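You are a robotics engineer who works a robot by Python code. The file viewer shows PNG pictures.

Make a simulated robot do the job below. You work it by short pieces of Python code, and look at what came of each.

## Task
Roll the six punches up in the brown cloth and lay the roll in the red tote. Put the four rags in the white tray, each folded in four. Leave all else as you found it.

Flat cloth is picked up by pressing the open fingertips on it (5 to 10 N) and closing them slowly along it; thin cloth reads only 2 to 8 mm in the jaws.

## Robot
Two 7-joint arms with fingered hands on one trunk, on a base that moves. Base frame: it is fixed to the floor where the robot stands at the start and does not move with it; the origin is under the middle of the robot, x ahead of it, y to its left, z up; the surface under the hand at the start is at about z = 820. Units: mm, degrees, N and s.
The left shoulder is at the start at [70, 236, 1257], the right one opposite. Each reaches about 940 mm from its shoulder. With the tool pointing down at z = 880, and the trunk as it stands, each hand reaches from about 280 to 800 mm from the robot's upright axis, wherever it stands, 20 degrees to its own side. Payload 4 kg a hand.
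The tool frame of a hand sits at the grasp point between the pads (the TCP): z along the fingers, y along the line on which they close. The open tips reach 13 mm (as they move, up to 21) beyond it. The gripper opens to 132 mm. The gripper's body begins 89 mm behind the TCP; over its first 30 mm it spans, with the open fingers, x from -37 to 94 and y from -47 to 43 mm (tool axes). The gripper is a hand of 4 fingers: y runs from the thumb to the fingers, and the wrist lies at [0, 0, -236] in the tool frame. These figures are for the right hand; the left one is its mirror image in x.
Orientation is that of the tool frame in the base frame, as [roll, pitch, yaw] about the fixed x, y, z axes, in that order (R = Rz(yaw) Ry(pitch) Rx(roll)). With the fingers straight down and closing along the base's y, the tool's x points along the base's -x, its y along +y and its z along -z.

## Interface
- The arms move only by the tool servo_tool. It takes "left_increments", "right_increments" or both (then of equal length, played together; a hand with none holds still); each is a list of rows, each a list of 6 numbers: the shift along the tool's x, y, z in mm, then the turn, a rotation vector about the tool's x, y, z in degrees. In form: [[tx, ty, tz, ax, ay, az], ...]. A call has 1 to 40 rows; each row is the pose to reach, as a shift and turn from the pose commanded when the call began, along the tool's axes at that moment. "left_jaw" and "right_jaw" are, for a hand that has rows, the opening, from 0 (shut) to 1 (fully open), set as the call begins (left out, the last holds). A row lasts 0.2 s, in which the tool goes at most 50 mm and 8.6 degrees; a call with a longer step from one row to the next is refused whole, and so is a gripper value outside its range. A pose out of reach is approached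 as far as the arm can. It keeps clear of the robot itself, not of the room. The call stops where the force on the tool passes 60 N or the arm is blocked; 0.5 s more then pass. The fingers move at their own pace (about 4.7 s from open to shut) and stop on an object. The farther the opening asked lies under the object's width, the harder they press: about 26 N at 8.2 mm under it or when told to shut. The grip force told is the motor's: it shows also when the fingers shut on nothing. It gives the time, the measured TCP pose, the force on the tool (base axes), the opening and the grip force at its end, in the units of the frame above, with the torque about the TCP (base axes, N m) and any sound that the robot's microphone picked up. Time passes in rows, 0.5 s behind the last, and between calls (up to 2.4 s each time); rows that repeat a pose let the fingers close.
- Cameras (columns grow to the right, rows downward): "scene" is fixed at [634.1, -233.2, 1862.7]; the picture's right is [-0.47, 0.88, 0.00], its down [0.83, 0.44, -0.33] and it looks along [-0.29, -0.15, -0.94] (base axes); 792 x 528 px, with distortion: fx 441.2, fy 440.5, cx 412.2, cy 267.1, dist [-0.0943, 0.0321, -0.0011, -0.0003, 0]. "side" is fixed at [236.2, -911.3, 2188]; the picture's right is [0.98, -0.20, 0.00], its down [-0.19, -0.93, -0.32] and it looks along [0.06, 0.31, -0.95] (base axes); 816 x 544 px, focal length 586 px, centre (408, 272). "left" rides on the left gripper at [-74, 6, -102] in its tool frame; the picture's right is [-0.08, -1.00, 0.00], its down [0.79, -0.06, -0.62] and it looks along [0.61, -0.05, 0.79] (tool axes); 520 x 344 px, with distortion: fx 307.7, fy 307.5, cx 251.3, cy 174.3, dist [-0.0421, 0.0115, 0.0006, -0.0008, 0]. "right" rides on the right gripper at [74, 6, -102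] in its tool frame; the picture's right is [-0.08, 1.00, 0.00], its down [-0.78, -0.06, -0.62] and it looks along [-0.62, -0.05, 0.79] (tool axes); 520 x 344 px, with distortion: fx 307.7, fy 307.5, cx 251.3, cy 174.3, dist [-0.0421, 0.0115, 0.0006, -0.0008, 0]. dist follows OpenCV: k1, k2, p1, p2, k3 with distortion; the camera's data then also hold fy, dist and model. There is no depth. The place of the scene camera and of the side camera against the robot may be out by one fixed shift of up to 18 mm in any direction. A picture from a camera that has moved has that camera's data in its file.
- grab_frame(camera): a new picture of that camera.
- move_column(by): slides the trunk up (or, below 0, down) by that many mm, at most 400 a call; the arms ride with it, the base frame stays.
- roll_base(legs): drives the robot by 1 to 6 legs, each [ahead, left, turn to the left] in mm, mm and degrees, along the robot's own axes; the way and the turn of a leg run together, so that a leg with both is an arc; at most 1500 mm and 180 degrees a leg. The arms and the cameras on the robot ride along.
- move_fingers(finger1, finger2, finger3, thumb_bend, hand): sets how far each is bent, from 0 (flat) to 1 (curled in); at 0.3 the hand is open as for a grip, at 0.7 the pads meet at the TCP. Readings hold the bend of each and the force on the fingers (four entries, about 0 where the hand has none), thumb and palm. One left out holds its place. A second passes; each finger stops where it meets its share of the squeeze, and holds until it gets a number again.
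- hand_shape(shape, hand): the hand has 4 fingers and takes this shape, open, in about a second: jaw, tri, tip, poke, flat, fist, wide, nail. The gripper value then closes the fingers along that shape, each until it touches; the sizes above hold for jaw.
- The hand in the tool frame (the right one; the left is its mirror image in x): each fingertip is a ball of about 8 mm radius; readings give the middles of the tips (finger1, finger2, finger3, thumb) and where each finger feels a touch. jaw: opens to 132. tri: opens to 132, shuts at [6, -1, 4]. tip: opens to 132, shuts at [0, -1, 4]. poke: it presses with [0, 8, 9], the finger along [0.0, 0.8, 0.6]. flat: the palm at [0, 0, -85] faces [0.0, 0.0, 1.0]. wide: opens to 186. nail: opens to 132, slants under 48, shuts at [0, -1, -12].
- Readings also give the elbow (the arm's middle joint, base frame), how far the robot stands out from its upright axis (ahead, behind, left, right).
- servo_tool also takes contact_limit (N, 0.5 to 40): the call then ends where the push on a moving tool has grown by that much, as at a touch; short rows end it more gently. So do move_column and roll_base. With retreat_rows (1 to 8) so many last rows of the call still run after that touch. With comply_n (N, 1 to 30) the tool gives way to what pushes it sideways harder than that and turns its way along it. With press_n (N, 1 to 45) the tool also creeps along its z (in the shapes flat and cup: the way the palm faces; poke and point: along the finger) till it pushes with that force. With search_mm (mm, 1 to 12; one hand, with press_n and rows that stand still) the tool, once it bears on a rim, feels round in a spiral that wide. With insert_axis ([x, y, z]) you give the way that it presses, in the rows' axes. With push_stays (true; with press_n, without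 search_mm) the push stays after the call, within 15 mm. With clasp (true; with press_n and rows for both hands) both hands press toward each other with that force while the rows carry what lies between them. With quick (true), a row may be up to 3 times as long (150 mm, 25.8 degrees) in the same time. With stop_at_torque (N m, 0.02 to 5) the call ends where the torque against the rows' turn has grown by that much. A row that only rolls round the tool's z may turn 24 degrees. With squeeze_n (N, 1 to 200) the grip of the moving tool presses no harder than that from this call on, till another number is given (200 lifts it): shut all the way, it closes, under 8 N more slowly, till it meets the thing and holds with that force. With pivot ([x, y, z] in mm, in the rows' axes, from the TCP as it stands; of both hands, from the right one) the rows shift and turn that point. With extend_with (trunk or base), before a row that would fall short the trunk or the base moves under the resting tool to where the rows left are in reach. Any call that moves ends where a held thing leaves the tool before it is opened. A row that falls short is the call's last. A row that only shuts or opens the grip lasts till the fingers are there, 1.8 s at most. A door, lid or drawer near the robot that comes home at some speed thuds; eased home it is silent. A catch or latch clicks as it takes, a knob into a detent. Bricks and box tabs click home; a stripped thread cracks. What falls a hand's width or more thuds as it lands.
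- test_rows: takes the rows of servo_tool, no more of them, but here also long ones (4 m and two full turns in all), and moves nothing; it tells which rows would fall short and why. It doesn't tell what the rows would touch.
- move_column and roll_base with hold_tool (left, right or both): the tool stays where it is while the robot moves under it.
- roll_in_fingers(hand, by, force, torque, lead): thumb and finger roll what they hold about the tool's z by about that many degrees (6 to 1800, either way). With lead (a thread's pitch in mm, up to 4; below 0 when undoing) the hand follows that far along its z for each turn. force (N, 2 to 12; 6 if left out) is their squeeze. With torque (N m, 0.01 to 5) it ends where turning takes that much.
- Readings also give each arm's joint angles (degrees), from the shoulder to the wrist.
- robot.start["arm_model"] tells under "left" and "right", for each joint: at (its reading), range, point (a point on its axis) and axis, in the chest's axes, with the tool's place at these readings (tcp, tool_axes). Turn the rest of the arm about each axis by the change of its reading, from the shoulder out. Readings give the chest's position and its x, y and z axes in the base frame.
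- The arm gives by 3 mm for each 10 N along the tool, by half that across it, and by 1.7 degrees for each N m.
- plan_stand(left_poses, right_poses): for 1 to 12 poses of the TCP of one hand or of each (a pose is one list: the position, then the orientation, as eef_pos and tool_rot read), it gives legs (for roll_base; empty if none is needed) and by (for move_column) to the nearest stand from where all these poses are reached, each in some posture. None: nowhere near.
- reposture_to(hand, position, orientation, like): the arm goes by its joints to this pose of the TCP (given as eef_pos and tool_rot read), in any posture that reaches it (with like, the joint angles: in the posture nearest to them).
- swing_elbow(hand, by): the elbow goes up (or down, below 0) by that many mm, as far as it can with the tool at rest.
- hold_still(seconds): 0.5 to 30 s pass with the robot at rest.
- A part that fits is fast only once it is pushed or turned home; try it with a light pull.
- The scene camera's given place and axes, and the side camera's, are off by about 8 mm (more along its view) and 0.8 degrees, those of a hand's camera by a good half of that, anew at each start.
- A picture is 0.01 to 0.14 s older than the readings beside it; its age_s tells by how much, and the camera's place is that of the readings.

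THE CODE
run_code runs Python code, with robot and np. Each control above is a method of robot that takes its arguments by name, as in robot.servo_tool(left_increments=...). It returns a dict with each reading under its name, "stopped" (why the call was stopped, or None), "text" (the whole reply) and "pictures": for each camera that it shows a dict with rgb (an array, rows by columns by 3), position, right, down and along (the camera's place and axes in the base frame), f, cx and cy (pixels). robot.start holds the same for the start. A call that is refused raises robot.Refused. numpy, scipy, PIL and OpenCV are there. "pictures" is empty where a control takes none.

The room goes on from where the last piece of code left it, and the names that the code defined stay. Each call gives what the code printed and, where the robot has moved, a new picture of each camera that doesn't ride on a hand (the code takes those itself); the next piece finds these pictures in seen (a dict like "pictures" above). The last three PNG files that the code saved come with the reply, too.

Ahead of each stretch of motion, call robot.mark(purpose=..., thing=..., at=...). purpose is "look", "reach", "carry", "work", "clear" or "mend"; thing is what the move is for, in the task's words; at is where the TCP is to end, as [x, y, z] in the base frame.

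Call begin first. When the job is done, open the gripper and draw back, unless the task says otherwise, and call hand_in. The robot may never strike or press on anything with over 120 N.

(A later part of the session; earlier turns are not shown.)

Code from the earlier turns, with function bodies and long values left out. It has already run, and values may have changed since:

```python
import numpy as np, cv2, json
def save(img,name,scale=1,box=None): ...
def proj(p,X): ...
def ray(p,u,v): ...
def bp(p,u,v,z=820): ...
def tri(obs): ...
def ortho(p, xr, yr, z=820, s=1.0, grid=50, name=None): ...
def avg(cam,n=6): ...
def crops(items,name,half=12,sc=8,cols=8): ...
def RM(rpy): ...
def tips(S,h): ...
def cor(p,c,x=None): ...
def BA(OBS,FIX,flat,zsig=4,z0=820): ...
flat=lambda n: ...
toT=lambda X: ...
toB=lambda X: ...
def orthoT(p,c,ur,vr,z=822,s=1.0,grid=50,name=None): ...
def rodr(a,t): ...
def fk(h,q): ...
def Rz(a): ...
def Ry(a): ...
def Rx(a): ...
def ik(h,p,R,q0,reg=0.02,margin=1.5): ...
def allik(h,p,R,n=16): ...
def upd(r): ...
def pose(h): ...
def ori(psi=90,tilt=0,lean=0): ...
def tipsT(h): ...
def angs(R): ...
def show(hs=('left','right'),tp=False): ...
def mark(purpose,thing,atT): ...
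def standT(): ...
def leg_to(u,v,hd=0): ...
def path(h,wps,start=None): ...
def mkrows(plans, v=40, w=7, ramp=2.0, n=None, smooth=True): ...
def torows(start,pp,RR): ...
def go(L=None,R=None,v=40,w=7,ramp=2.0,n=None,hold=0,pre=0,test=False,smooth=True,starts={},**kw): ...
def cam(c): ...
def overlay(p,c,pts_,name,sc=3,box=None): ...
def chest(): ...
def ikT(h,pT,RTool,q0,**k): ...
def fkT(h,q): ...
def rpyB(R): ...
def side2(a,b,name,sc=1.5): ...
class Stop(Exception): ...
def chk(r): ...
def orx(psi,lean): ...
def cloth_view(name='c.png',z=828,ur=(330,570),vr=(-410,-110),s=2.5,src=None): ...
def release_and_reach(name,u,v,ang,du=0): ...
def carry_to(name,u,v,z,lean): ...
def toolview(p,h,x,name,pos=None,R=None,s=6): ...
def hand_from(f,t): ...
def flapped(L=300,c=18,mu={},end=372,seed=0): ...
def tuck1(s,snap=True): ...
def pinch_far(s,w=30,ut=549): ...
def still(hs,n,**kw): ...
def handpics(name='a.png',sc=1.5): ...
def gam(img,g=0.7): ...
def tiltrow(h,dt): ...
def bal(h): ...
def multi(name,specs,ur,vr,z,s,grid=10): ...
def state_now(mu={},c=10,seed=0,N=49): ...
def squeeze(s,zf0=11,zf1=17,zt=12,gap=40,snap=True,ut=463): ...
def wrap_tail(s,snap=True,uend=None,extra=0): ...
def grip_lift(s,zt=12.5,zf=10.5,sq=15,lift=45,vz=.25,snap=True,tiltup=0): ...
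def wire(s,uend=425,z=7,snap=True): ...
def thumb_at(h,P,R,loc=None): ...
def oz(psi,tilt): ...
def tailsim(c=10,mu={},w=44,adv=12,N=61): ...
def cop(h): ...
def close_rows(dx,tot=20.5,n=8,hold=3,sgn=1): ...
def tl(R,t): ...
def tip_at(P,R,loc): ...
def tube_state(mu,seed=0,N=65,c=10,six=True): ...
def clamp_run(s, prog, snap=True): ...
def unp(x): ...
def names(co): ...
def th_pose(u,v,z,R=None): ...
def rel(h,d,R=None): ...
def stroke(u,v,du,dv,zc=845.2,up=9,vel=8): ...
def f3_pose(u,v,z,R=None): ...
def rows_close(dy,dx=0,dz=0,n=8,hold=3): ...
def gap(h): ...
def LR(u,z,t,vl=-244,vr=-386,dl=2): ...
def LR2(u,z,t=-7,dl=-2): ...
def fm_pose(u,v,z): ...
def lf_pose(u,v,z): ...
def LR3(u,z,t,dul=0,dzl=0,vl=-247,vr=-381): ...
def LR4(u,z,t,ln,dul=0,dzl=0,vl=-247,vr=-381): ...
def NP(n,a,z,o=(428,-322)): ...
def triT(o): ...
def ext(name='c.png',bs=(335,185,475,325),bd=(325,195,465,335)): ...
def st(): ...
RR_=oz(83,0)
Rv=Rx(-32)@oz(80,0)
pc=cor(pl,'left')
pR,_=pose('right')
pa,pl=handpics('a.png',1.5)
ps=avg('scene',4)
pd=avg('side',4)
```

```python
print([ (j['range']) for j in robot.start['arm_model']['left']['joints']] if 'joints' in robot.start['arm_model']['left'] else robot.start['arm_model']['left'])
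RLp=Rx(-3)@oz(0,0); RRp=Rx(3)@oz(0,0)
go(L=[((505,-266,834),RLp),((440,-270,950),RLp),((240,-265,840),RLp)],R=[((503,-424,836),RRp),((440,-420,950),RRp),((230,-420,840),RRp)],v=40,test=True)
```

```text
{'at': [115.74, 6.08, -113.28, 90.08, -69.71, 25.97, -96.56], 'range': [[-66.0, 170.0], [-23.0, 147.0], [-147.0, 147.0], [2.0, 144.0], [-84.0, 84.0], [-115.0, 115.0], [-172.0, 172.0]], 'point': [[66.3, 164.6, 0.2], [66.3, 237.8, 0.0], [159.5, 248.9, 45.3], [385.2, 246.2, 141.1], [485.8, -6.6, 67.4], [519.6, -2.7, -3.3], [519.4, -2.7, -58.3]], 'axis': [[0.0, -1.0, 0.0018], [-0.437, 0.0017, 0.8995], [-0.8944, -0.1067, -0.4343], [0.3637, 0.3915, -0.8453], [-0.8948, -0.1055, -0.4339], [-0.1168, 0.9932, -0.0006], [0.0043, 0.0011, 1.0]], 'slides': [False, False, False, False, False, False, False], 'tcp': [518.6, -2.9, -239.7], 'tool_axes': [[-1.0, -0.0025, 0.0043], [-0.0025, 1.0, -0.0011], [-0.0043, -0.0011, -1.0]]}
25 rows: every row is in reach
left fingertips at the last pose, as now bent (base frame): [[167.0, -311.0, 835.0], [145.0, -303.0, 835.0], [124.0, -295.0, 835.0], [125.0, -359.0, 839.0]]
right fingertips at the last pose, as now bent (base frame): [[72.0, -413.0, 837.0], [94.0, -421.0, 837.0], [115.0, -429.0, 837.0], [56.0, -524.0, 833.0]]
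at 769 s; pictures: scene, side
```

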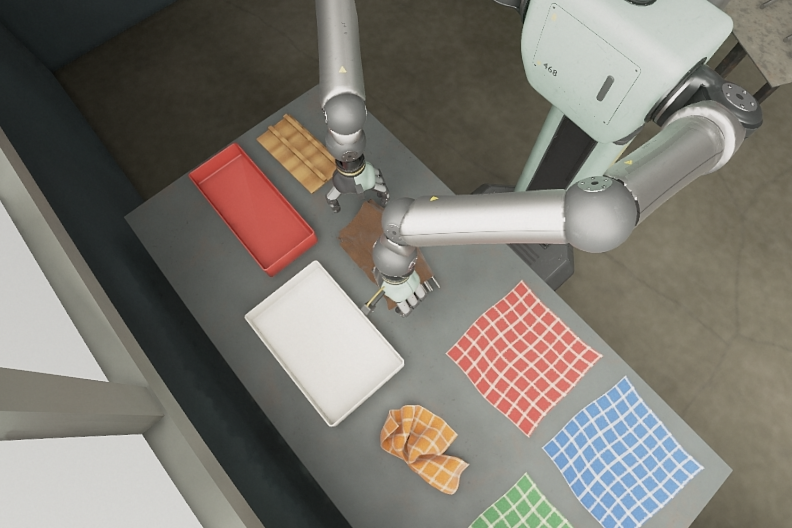

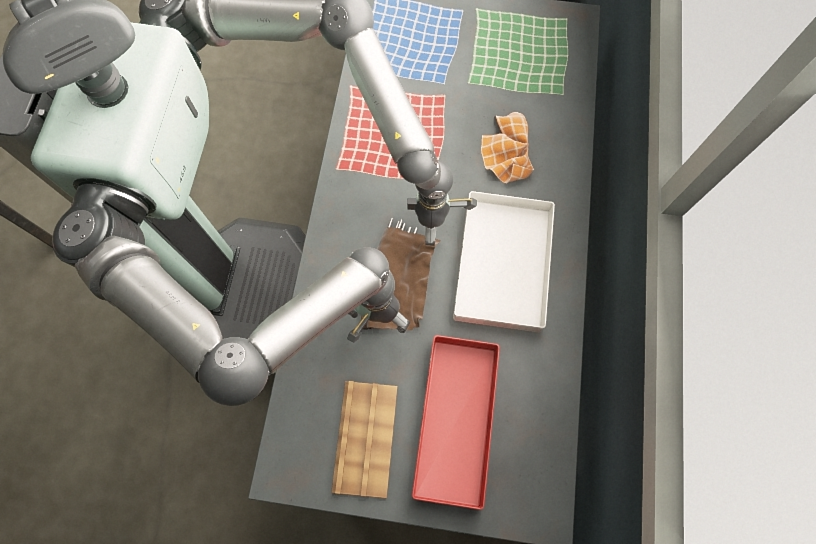

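```python
RLp=oz(-3,0); RRp=Rx(2)@oz(0,0)
mark('mend','brown cloth',(505,-266,834))
chk(go(L=[((506,-255,885),RLp),((506,-265,862),RLp),((506,-266,845),RLp)],R=[((470,-445,900),oz(35,0)),((501,-426,872),RRp),((503,-424,852),RRp)],v=14,w=7,left_jaw=0.28,right_jaw=0.28))
chk(go(L=[((506,-266,834),RLp)],R=[((503,-424,836),RRp)],v=8))
chk(still(['left','right'],3,press_n=9))
show(tp=True); print(cop('left'),cop('right'))
pa,pl=handpics('a.png',1.5)
r=upd(robot.servo_tool(left_increments=rows_close(-8,0.6),right_increments=rows_close(8,0.6),left_jaw=0,right_jaw=0,press_n=9,squeeze_n=9))
show(tp=True); print(gap('left'),gap('right'))
pa,pl=handpics('b.png',1.5)
```

```text
left T [ 506.  -266.   831.8] psi,tilt,lean [-3.1 -0.1  0.2] F [-1.  -0.4 11.2] w 37.1 g 0.1 ff [0.0, 0.0, 0.0, 0.1, 0.1, 0.0] q [  94.   -5. -126.   58.  -60.   21. -114.]
   tips [[-22.7, 26.7, 5.7], [0.4, 25.8, 5.5], [23.2, 26.1, 4.5], [0.4, -28.1, 3.8]] bend [0.59, 0.59, 0.59, 0.59] T [[530.1, -240.6, 826.2], [507.0, -240.2, 826.4], [484.3, -238.7, 827.4], [504.1, -294.0, 827.9]]
right T [ 503.5 -423.5  835.7] psi,tilt,lean [-0.1 -0.3  1.9] F [0.1 0.4 8.5] w 37.7 g 0.0 ff [0.1, 0.1, 0.0, 0.0, 0.0, 0.0] q [  90.   24. -111.   74.  -68.    6.   52.]
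   tips [[22.8, 26.8, 4.3], [-0.7, 26.4, 5.1], [-23.1, 26.4, 4.9], [0.5, -27.6, 3.3]] bend [0.59, 0.59, 0.59, 0.58] T [[480.8, -396.5, 832.2], [504.3, -396.9, 831.5], [526.7, -397.0, 831.8], [503.0, -451.0, 831.5]]
t 774.3 stopped None []
[ 2.5 -0.1] [  0.4 -48.9]
left T [ 506.  -273.4  831.8] psi,tilt,lean [-3.1 -0.1 -0.2] F [0.4 0.7 8.3] w 0.0 g 8.8 ff [0.0, 0.0, 0.0, 0.1, 0.0, 0.1] q [  94.   -6. -126.   57.  -59.   22. -114.]
   tips [[-23.4, -3.0, 4.1], [-1.3, 9.5, 5.0], [22.9, 1.5, 4.0], [0.0, -8.8, 2.6]] bend [0.74, 0.69, 0.72, 0.7] T [[529.3, -277.7, 827.8], [507.9, -264.1, 826.8], [483.3, -270.7, 827.8], [505.6, -282.2, 829.2]]
right T [ 503.3 -415.3  835.8] psi,tilt,lean [-0.2 -0.4  1.5] F [-0.7 -0.6  9.5] w 0.0 g 8.6 ff [0.0, 0.0, 0.1, 0.0, 0.0, 0.0] q [  90.   22. -111.   74.  -68.    6.   52.]
   tips [[22.8, -2.8, 2.6], [0.8, 6.4, 6.9], [-23.3, -3.3, 3.0], [-0.4, -9.9, 2.8]] bend [0.74, 0.7, 0.74, 0.69] T [[480.5, -417.9, 833.0], [502.6, -408.7, 829.1], [526.6, -418.6, 832.9], [503.7, -425.1, 832.7]]
t 777.0 stopped None []
18.5 16.9
at 777 s; pictures: scene, side, a.png, b.png
```

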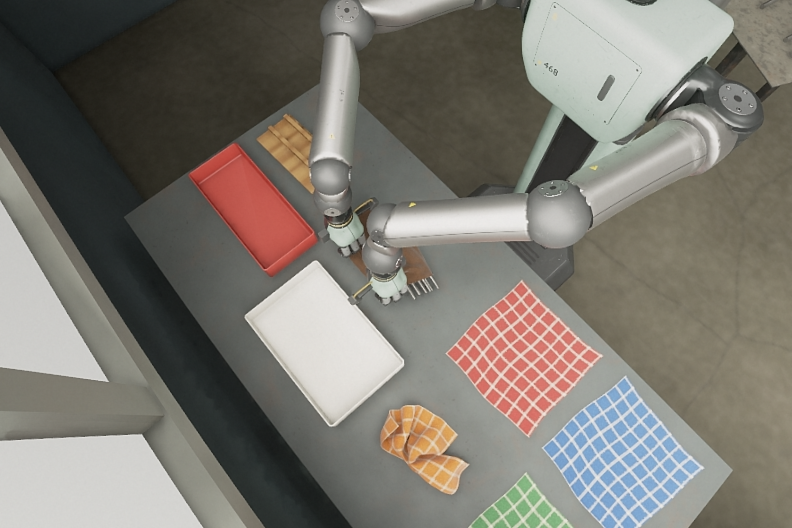

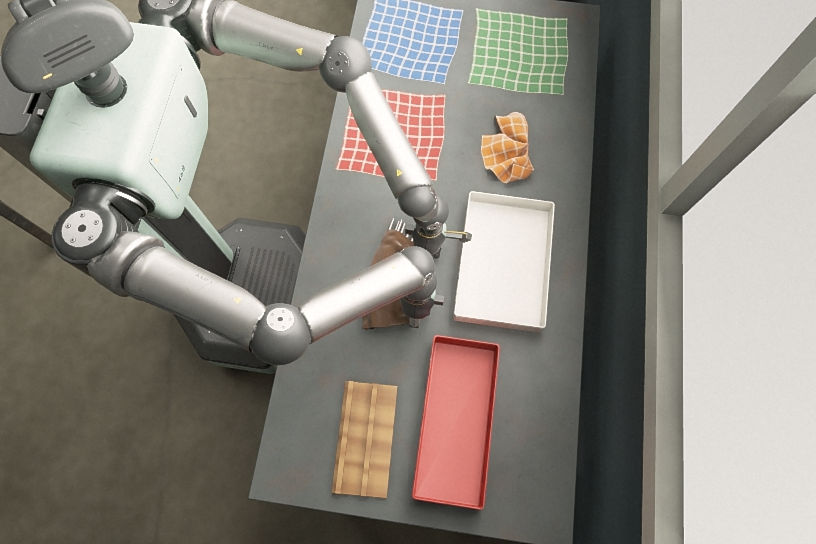

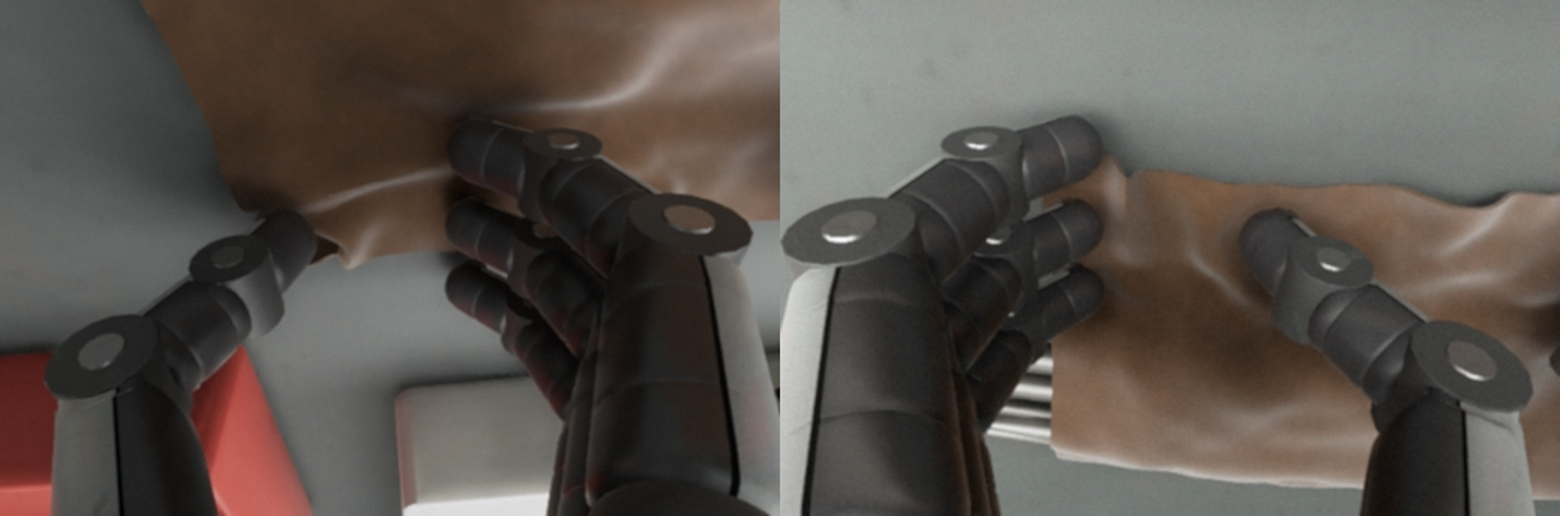

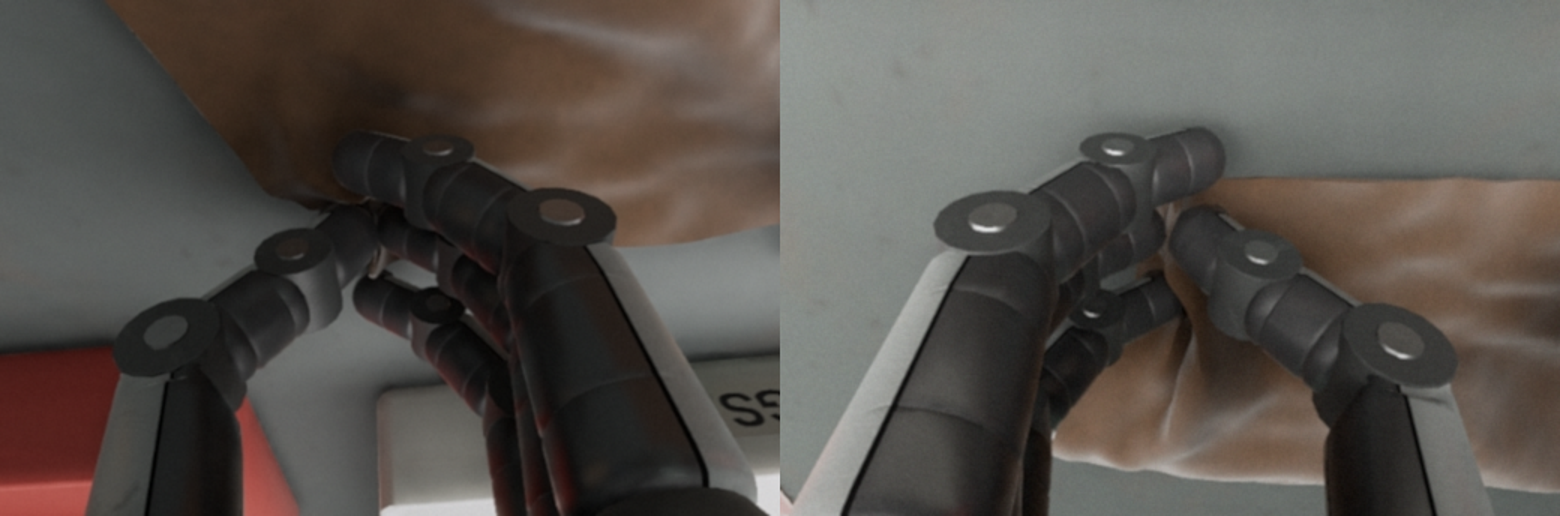

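```python
mark('mend','brown cloth',(490,-273,880))
chk(go(L=[((503,-273,850),RLp),((490,-273,880),RLp)],R=[((500,-415,852),RRp),((486,-416,882),RRp)],v=12,left_jaw=0,right_jaw=0,squeeze_n=12))
show(); print(gap('left'),gap('right'))
pa,pl=handpics('a.png',1.5)
```

```text
left T [ 490.1 -273.4  876.3] psi,tilt,lean [-3.1  0.1 -0.2] F [ 0.  -0.1  0.3] w 0.0 g 11.6 ff [0.0, 0.0, 0.0, 0.0, 0.0, 0.1] q [  99.   -2. -122.   67.  -62.   20. -111.]
right T [ 486.5 -415.8  878.2] psi,tilt,lean [0.3 0.2 1.9] F [-0.2  0.8  0.7] w 0.0 g 12.3 ff [0.0, 0.1, 0.0, 0.0, 0.0, 0.0] q [  94.   26. -108.   82.  -72.    6.   55.]
t 779.3 stopped None []
17.9 16.6
at 779 s; pictures: scene, side, a.png
```

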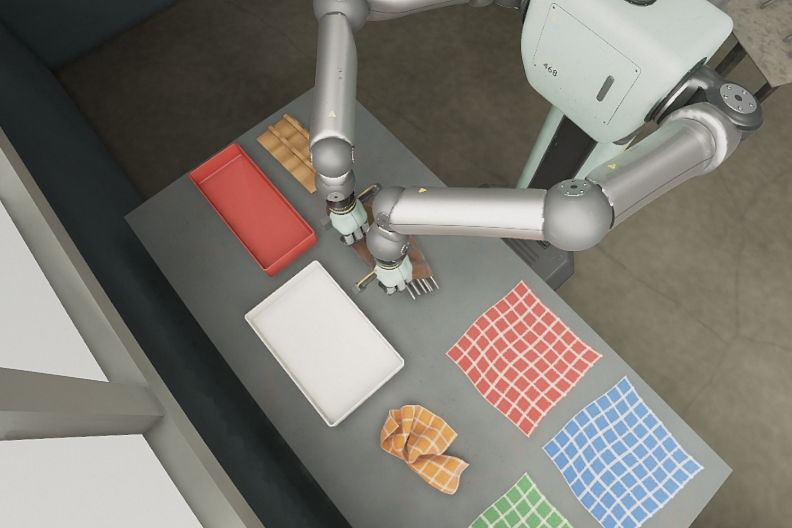

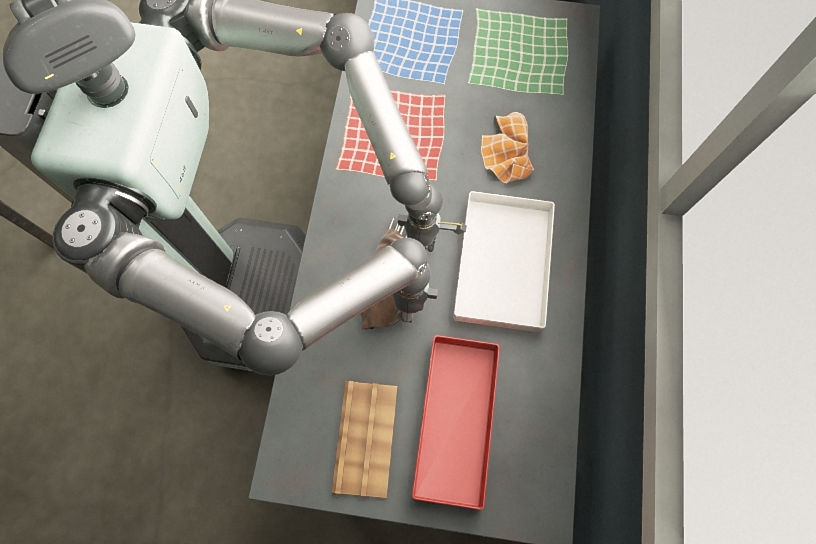

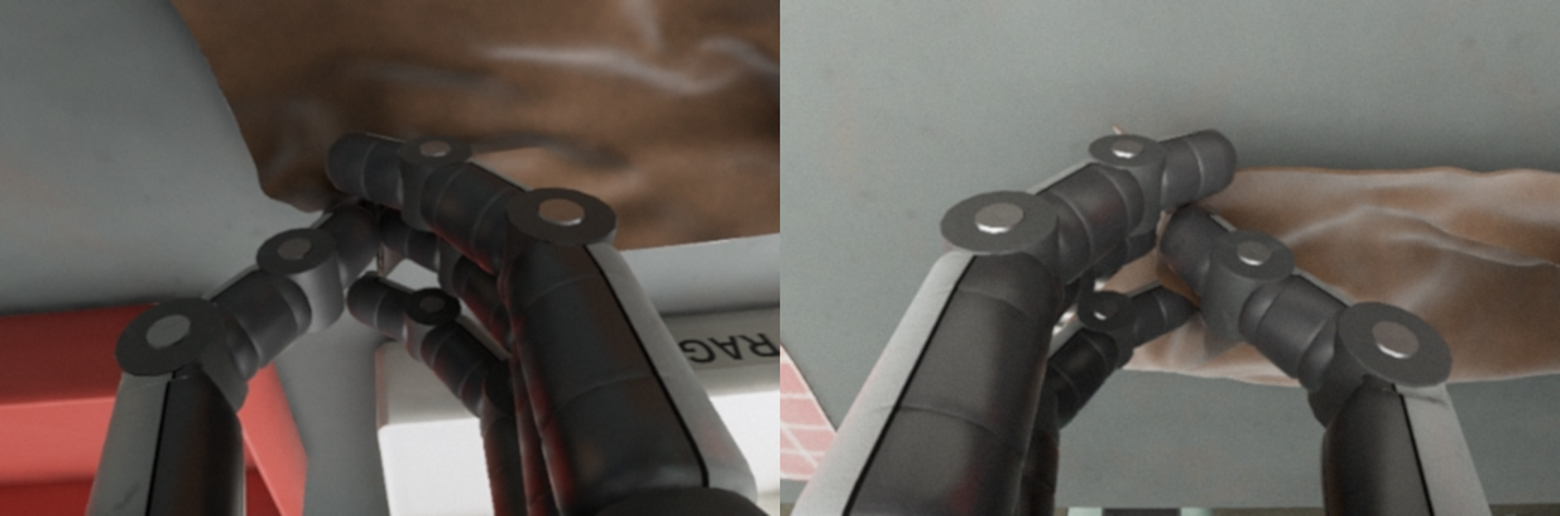

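```python
mark('mend','brown cloth',(262,-258,838))
RL3=oz(-3,0); RR3=Rx(2)@oz(-5,0)
chk(go(L=[((440,-270,925),RL3),((370,-265,938),RL3),((305,-260,900),RL3),((268,-256,846),RL3)],
       R=[((430,-412,930),RR3),((350,-407,945),RR3),((280,-402,905),RR3),((240,-398,848),RR3)],v=22))
show(); print(gap('left'),gap('right'))
pa,pl=handpics('a.png',1.5)
ps=avg('scene',4); pd=avg('side',4)
multi('m.png',[(ps,'scene'),(pd,'side')],(210,520),(-510,-180),825,2.6,20)
```

```text
left T [ 267.5 -256.7  845.6] psi,tilt,lean [-3.   0.1 -0.2] F [0.2 0.3 0.4] w 0.0 g 12.3 ff [0.1, 0.0, 0.0, 0.1, 0.1, 0.0] q [  96.    7. -116.  115.  -64.   -5.  -78.]
right T [ 240.3 -397.4  847.7] psi,tilt,lean [-5.1  0.1  2.4] F [0.1 0.9 0.8] w 0.0 g 11.8 ff [0.0, 0.1, 0.1, 0.0, 0.0, 0.1] q [  94.   35. -117.  132.  -66.  -14.   98.]
t 783.8 stopped None []
17.9 16.6
at 784 s; pictures: scene, side, a.png, m.png
```

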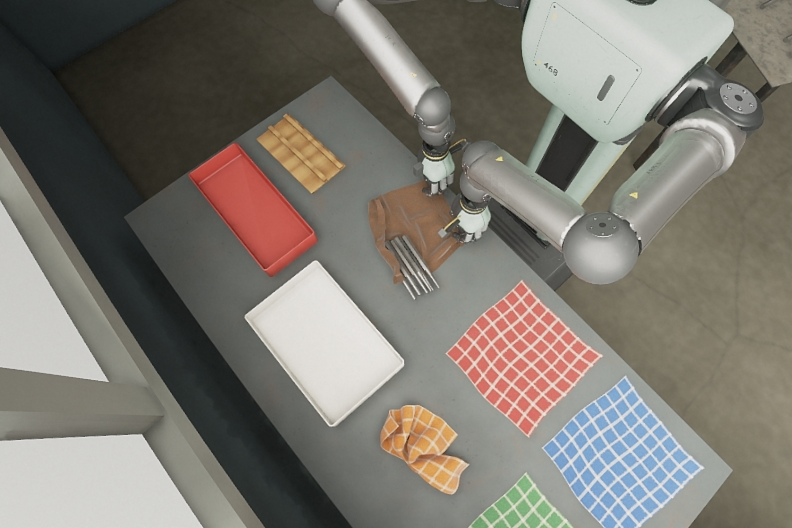

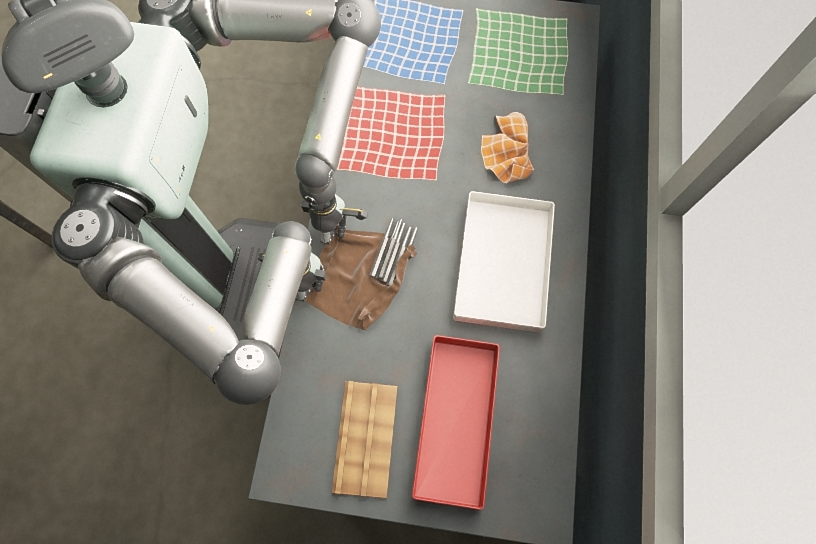

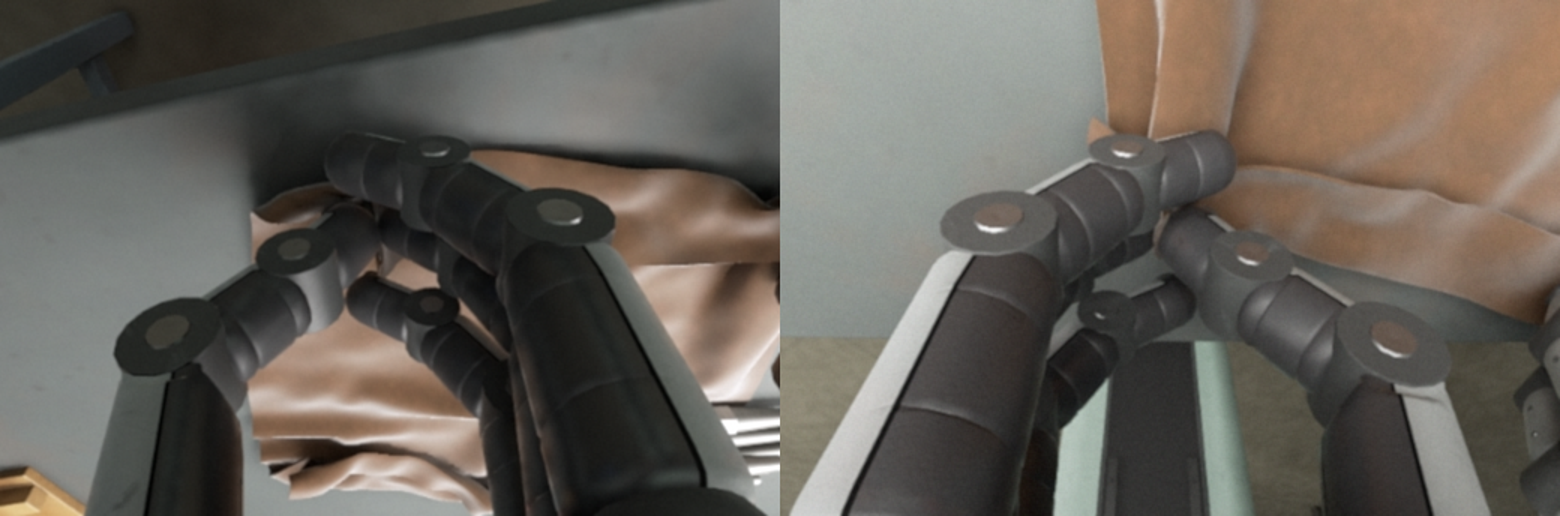

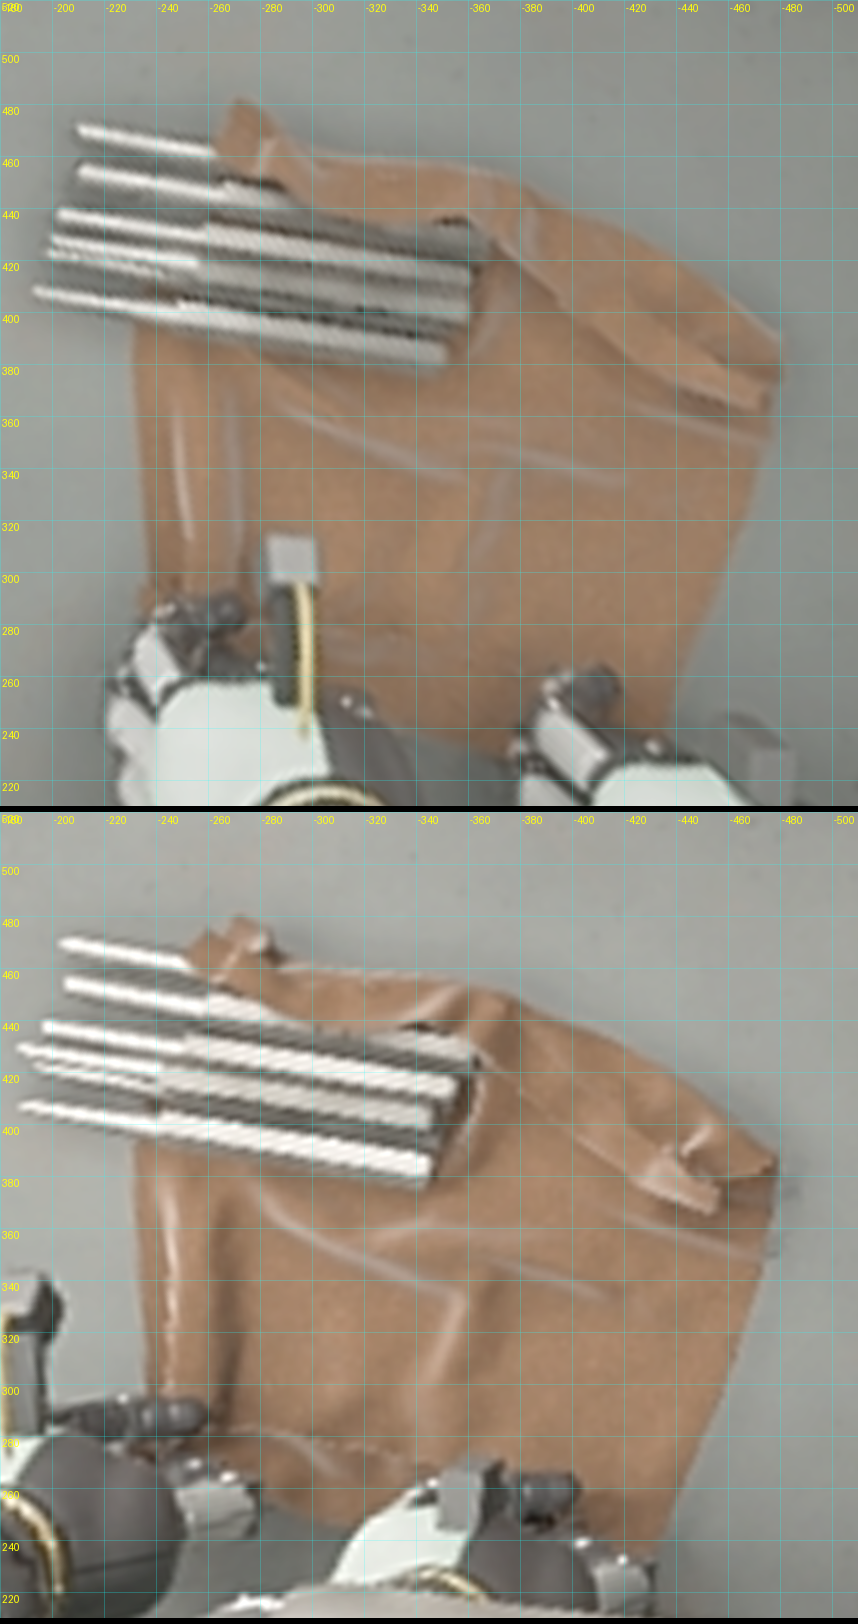

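```python
mark('mend','brown cloth',(232,-246,838))
chk(go(L=[((250,-252,846),RL3),((232,-247,840),RL3)],R=[((222,-397,848),RR3),((204,-396,842),RR3)],v=8))
show(); print(gap('left'),gap('right'))
pa,pl=handpics('a.png',1.5)
ps=avg('scene',4); pd=avg('side',4)
multi('m.png',[(ps,'scene'),(pd,'side')],(180,500),(-510,-180),825,2.6,20)
```

```text
left T [ 232.  -247.6  840. ] psi,tilt,lean [-3.   0.1 -0.2] F [ 1.2 -0.6  0.5] w 0.0 g 12.0 ff [0.1, 0.0, 0.0, 0.0, 0.1, 0.1] q [  95.    7. -116.  121.  -65.   -9.  -72.]
right T [ 204.4 -396.1  841.7] psi,tilt,lean [-5.1 -0.2  1.6] F [0.2 1.  0.9] w 0.0 g 12.0 ff [0.0, 0.0, 0.1, 0.1, 0.0, 0.0] q [  92.   32. -118.  137.  -68.  -19.  105.]
t 785.5 stopped None []
17.0 16.6
at 786 s; pictures: scene, side, a.png, m.png
```

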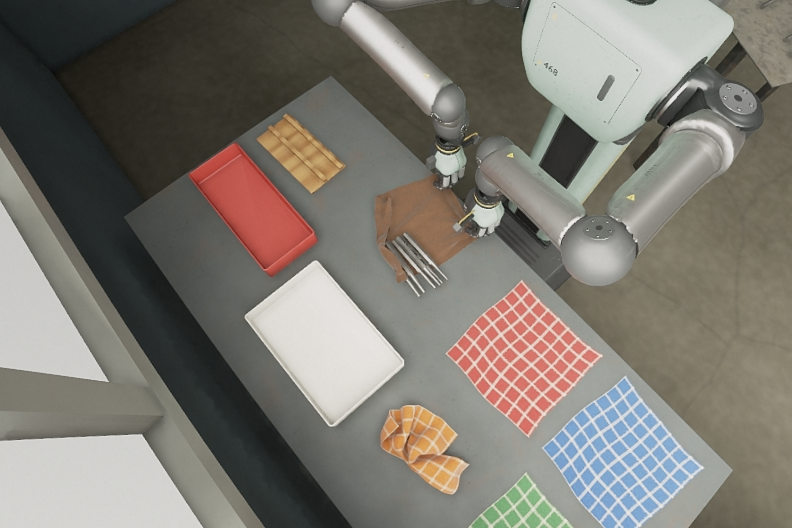

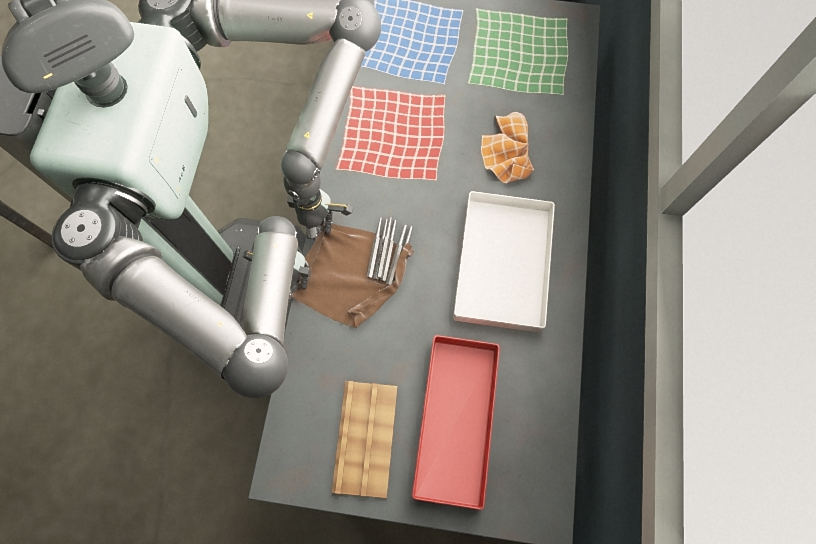

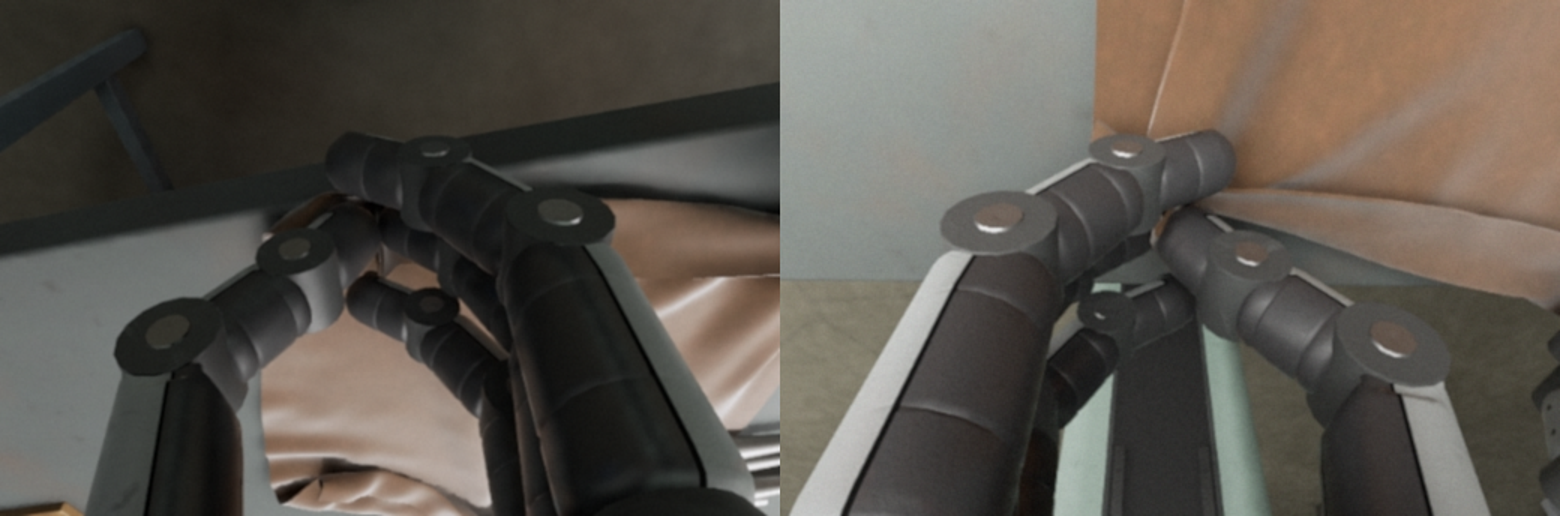

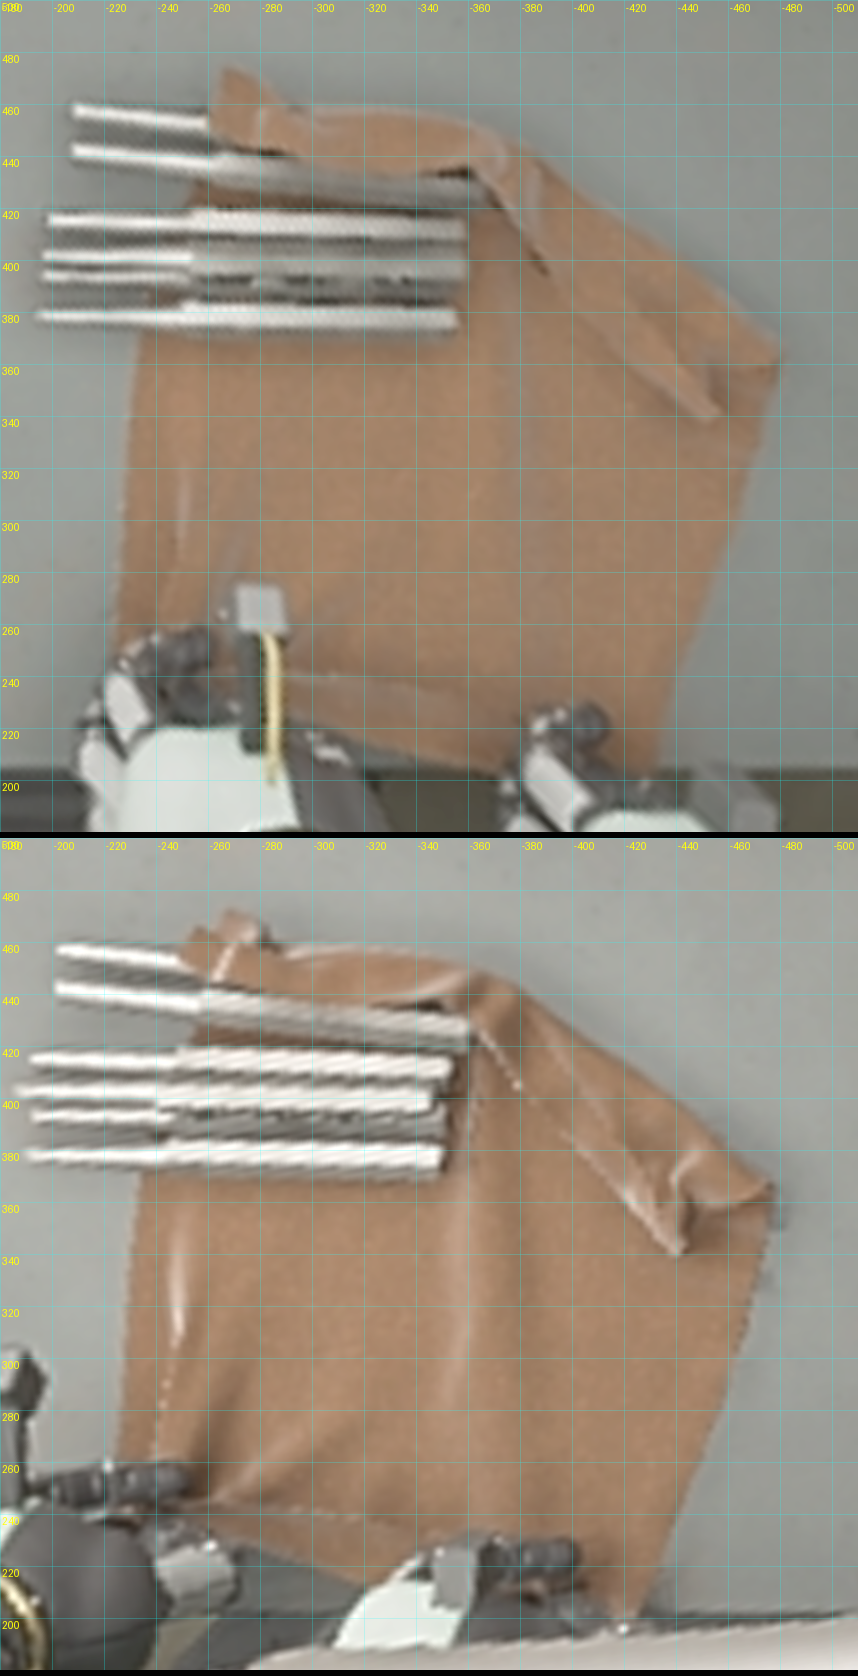

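```python
mark('mend','brown cloth',(234,-228,834))
chk(go(L=[((234,-246,835),RL3),((234,-228,834),RL3)],R=[((213,-397,837),RR3),((213,-417,836),RR3)],n=9,left_jaw=0.36,right_jaw=0.36))
mark('mend','brown cloth',(440,-240,890))
RLq=oz(10,0); RRq=oz(45,0)
chk(go(L=[((236,-226,880),RL3),((330,-225,910),RL3),((440,-240,895),RLq)],R=[((215,-419,882),RR3),((270,-440,905),oz(20,0)),((335,-455,890),RRq)],v=28))
show()
pa=avg('right',3); pl=avg('left',3); side2(gam(pa['rgb'],.7),gam(pl['rgb'],.8),'a.png',1.8)
ps=avg('scene',4); pd=avg('side',4)
multi('m.png',[(ps,'scene'),(pd,'side')],(180,500),(-510,-180),825,2.6,20)
```

```text
left T [ 439.6 -241.   895.1] psi,tilt,lean [ 9.7 -0.  -0.1] F [-0.2  0.   0.6] w 47.3 g 0.1 ff [0.0, 0.0, 0.0, 0.1, 0.0, 0.1] q [ 101.    8. -116.   86.  -66.   12.  -92.]
right T [ 334.  -455.4  889.4] psi,tilt,lean [45.  -0.1  0.4] F [-0.2  0.6  0.7] w 47.3 g 0.0 ff [0.1, 0.0, 0.0, 0.0, 0.0, 0.0] q [ 103.   41. -118.  121.  -68.   -1.   31.]
t 790.8 stopped None []
at 791 s; pictures: scene, side, a.png, m.png
```

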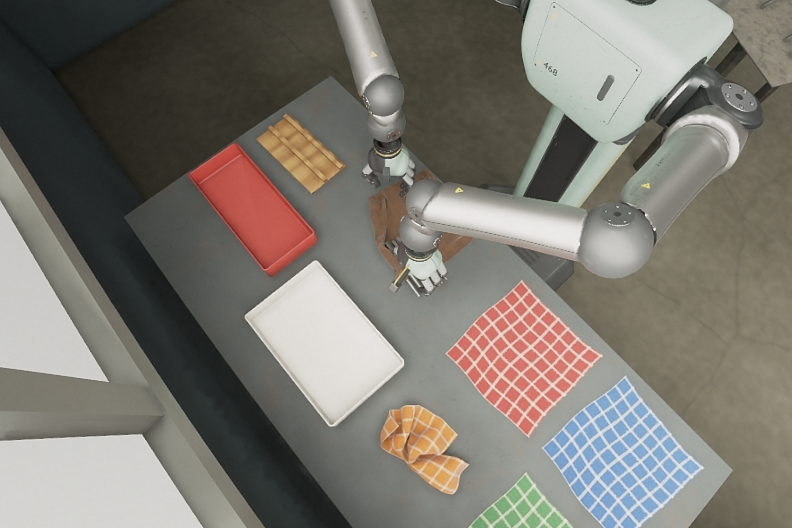

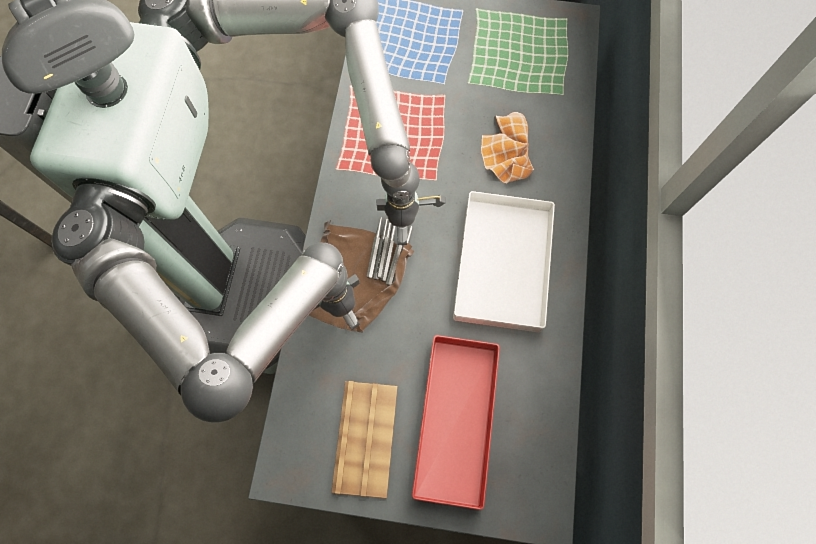

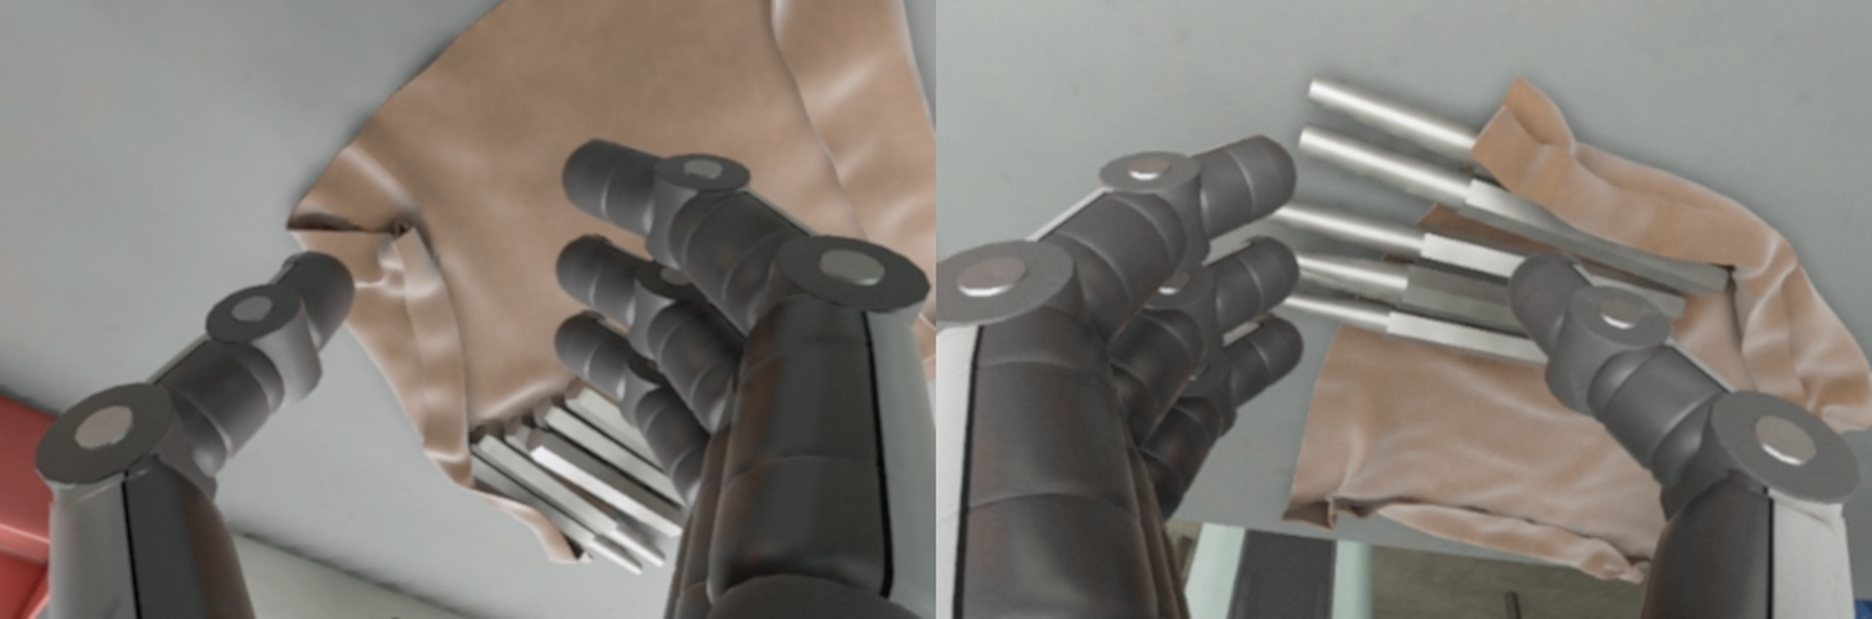

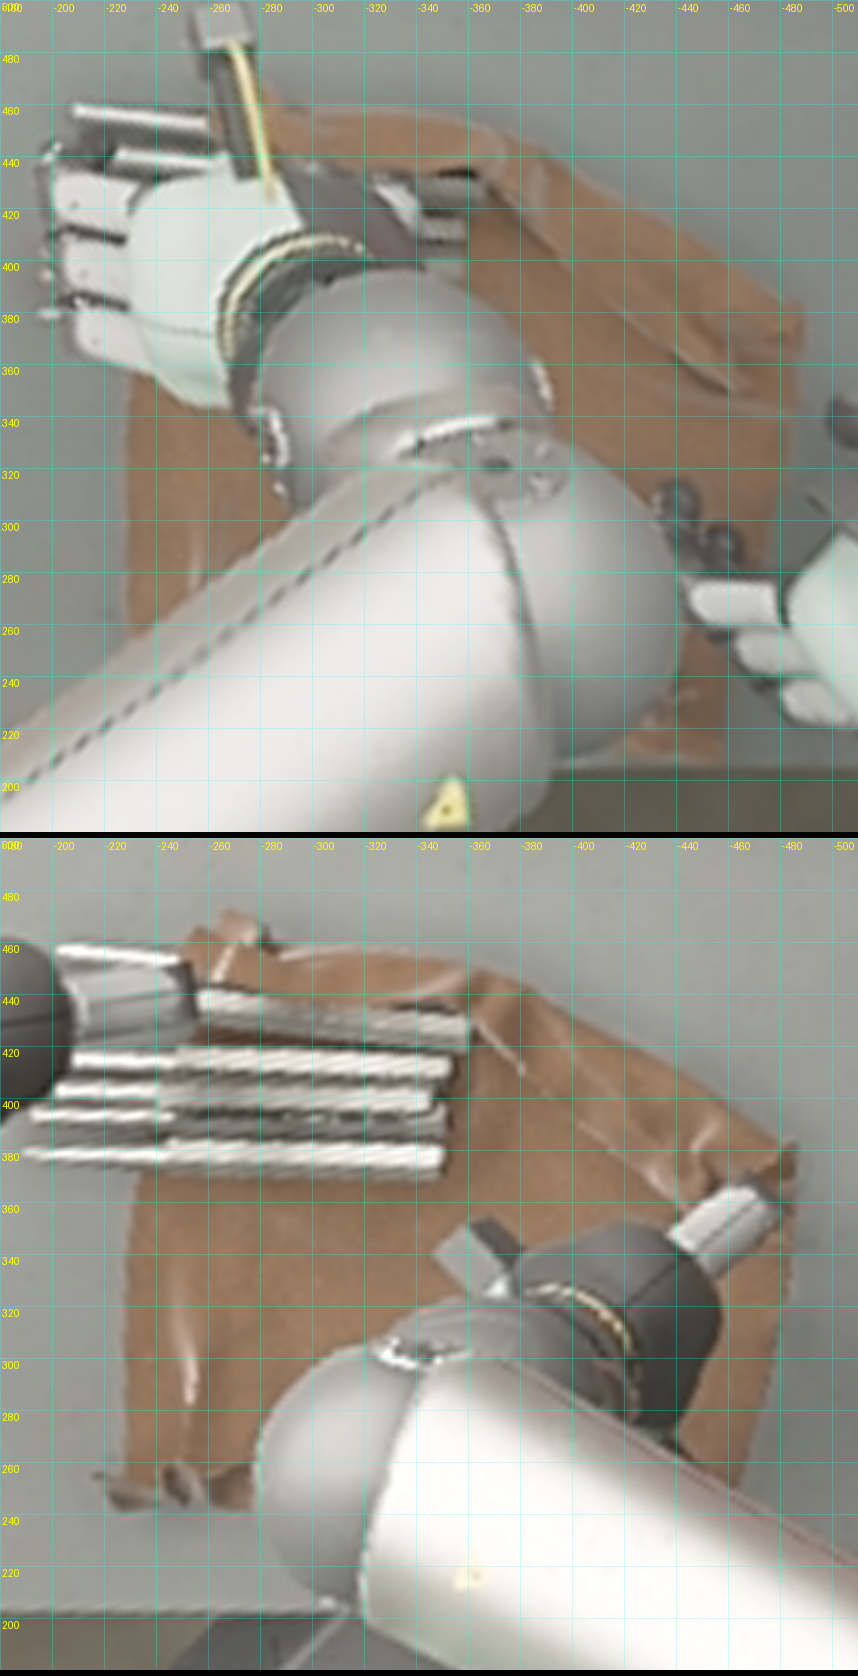

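```python
pa=avg('right',8); pl=avg('left',8)
save(gam(pa['rgb'],.65),'r.png',6,(140,60,330,320))
save(gam(pl['rgb'],.75),'l.png',6,(260,25,520,260))
multi('h.png',[(pa,'right'),(pl,'left')],(320,500),(-500,-220),828,4.0,20)
```

```text
at 791 s; pictures: r.png, l.png, h.png
```

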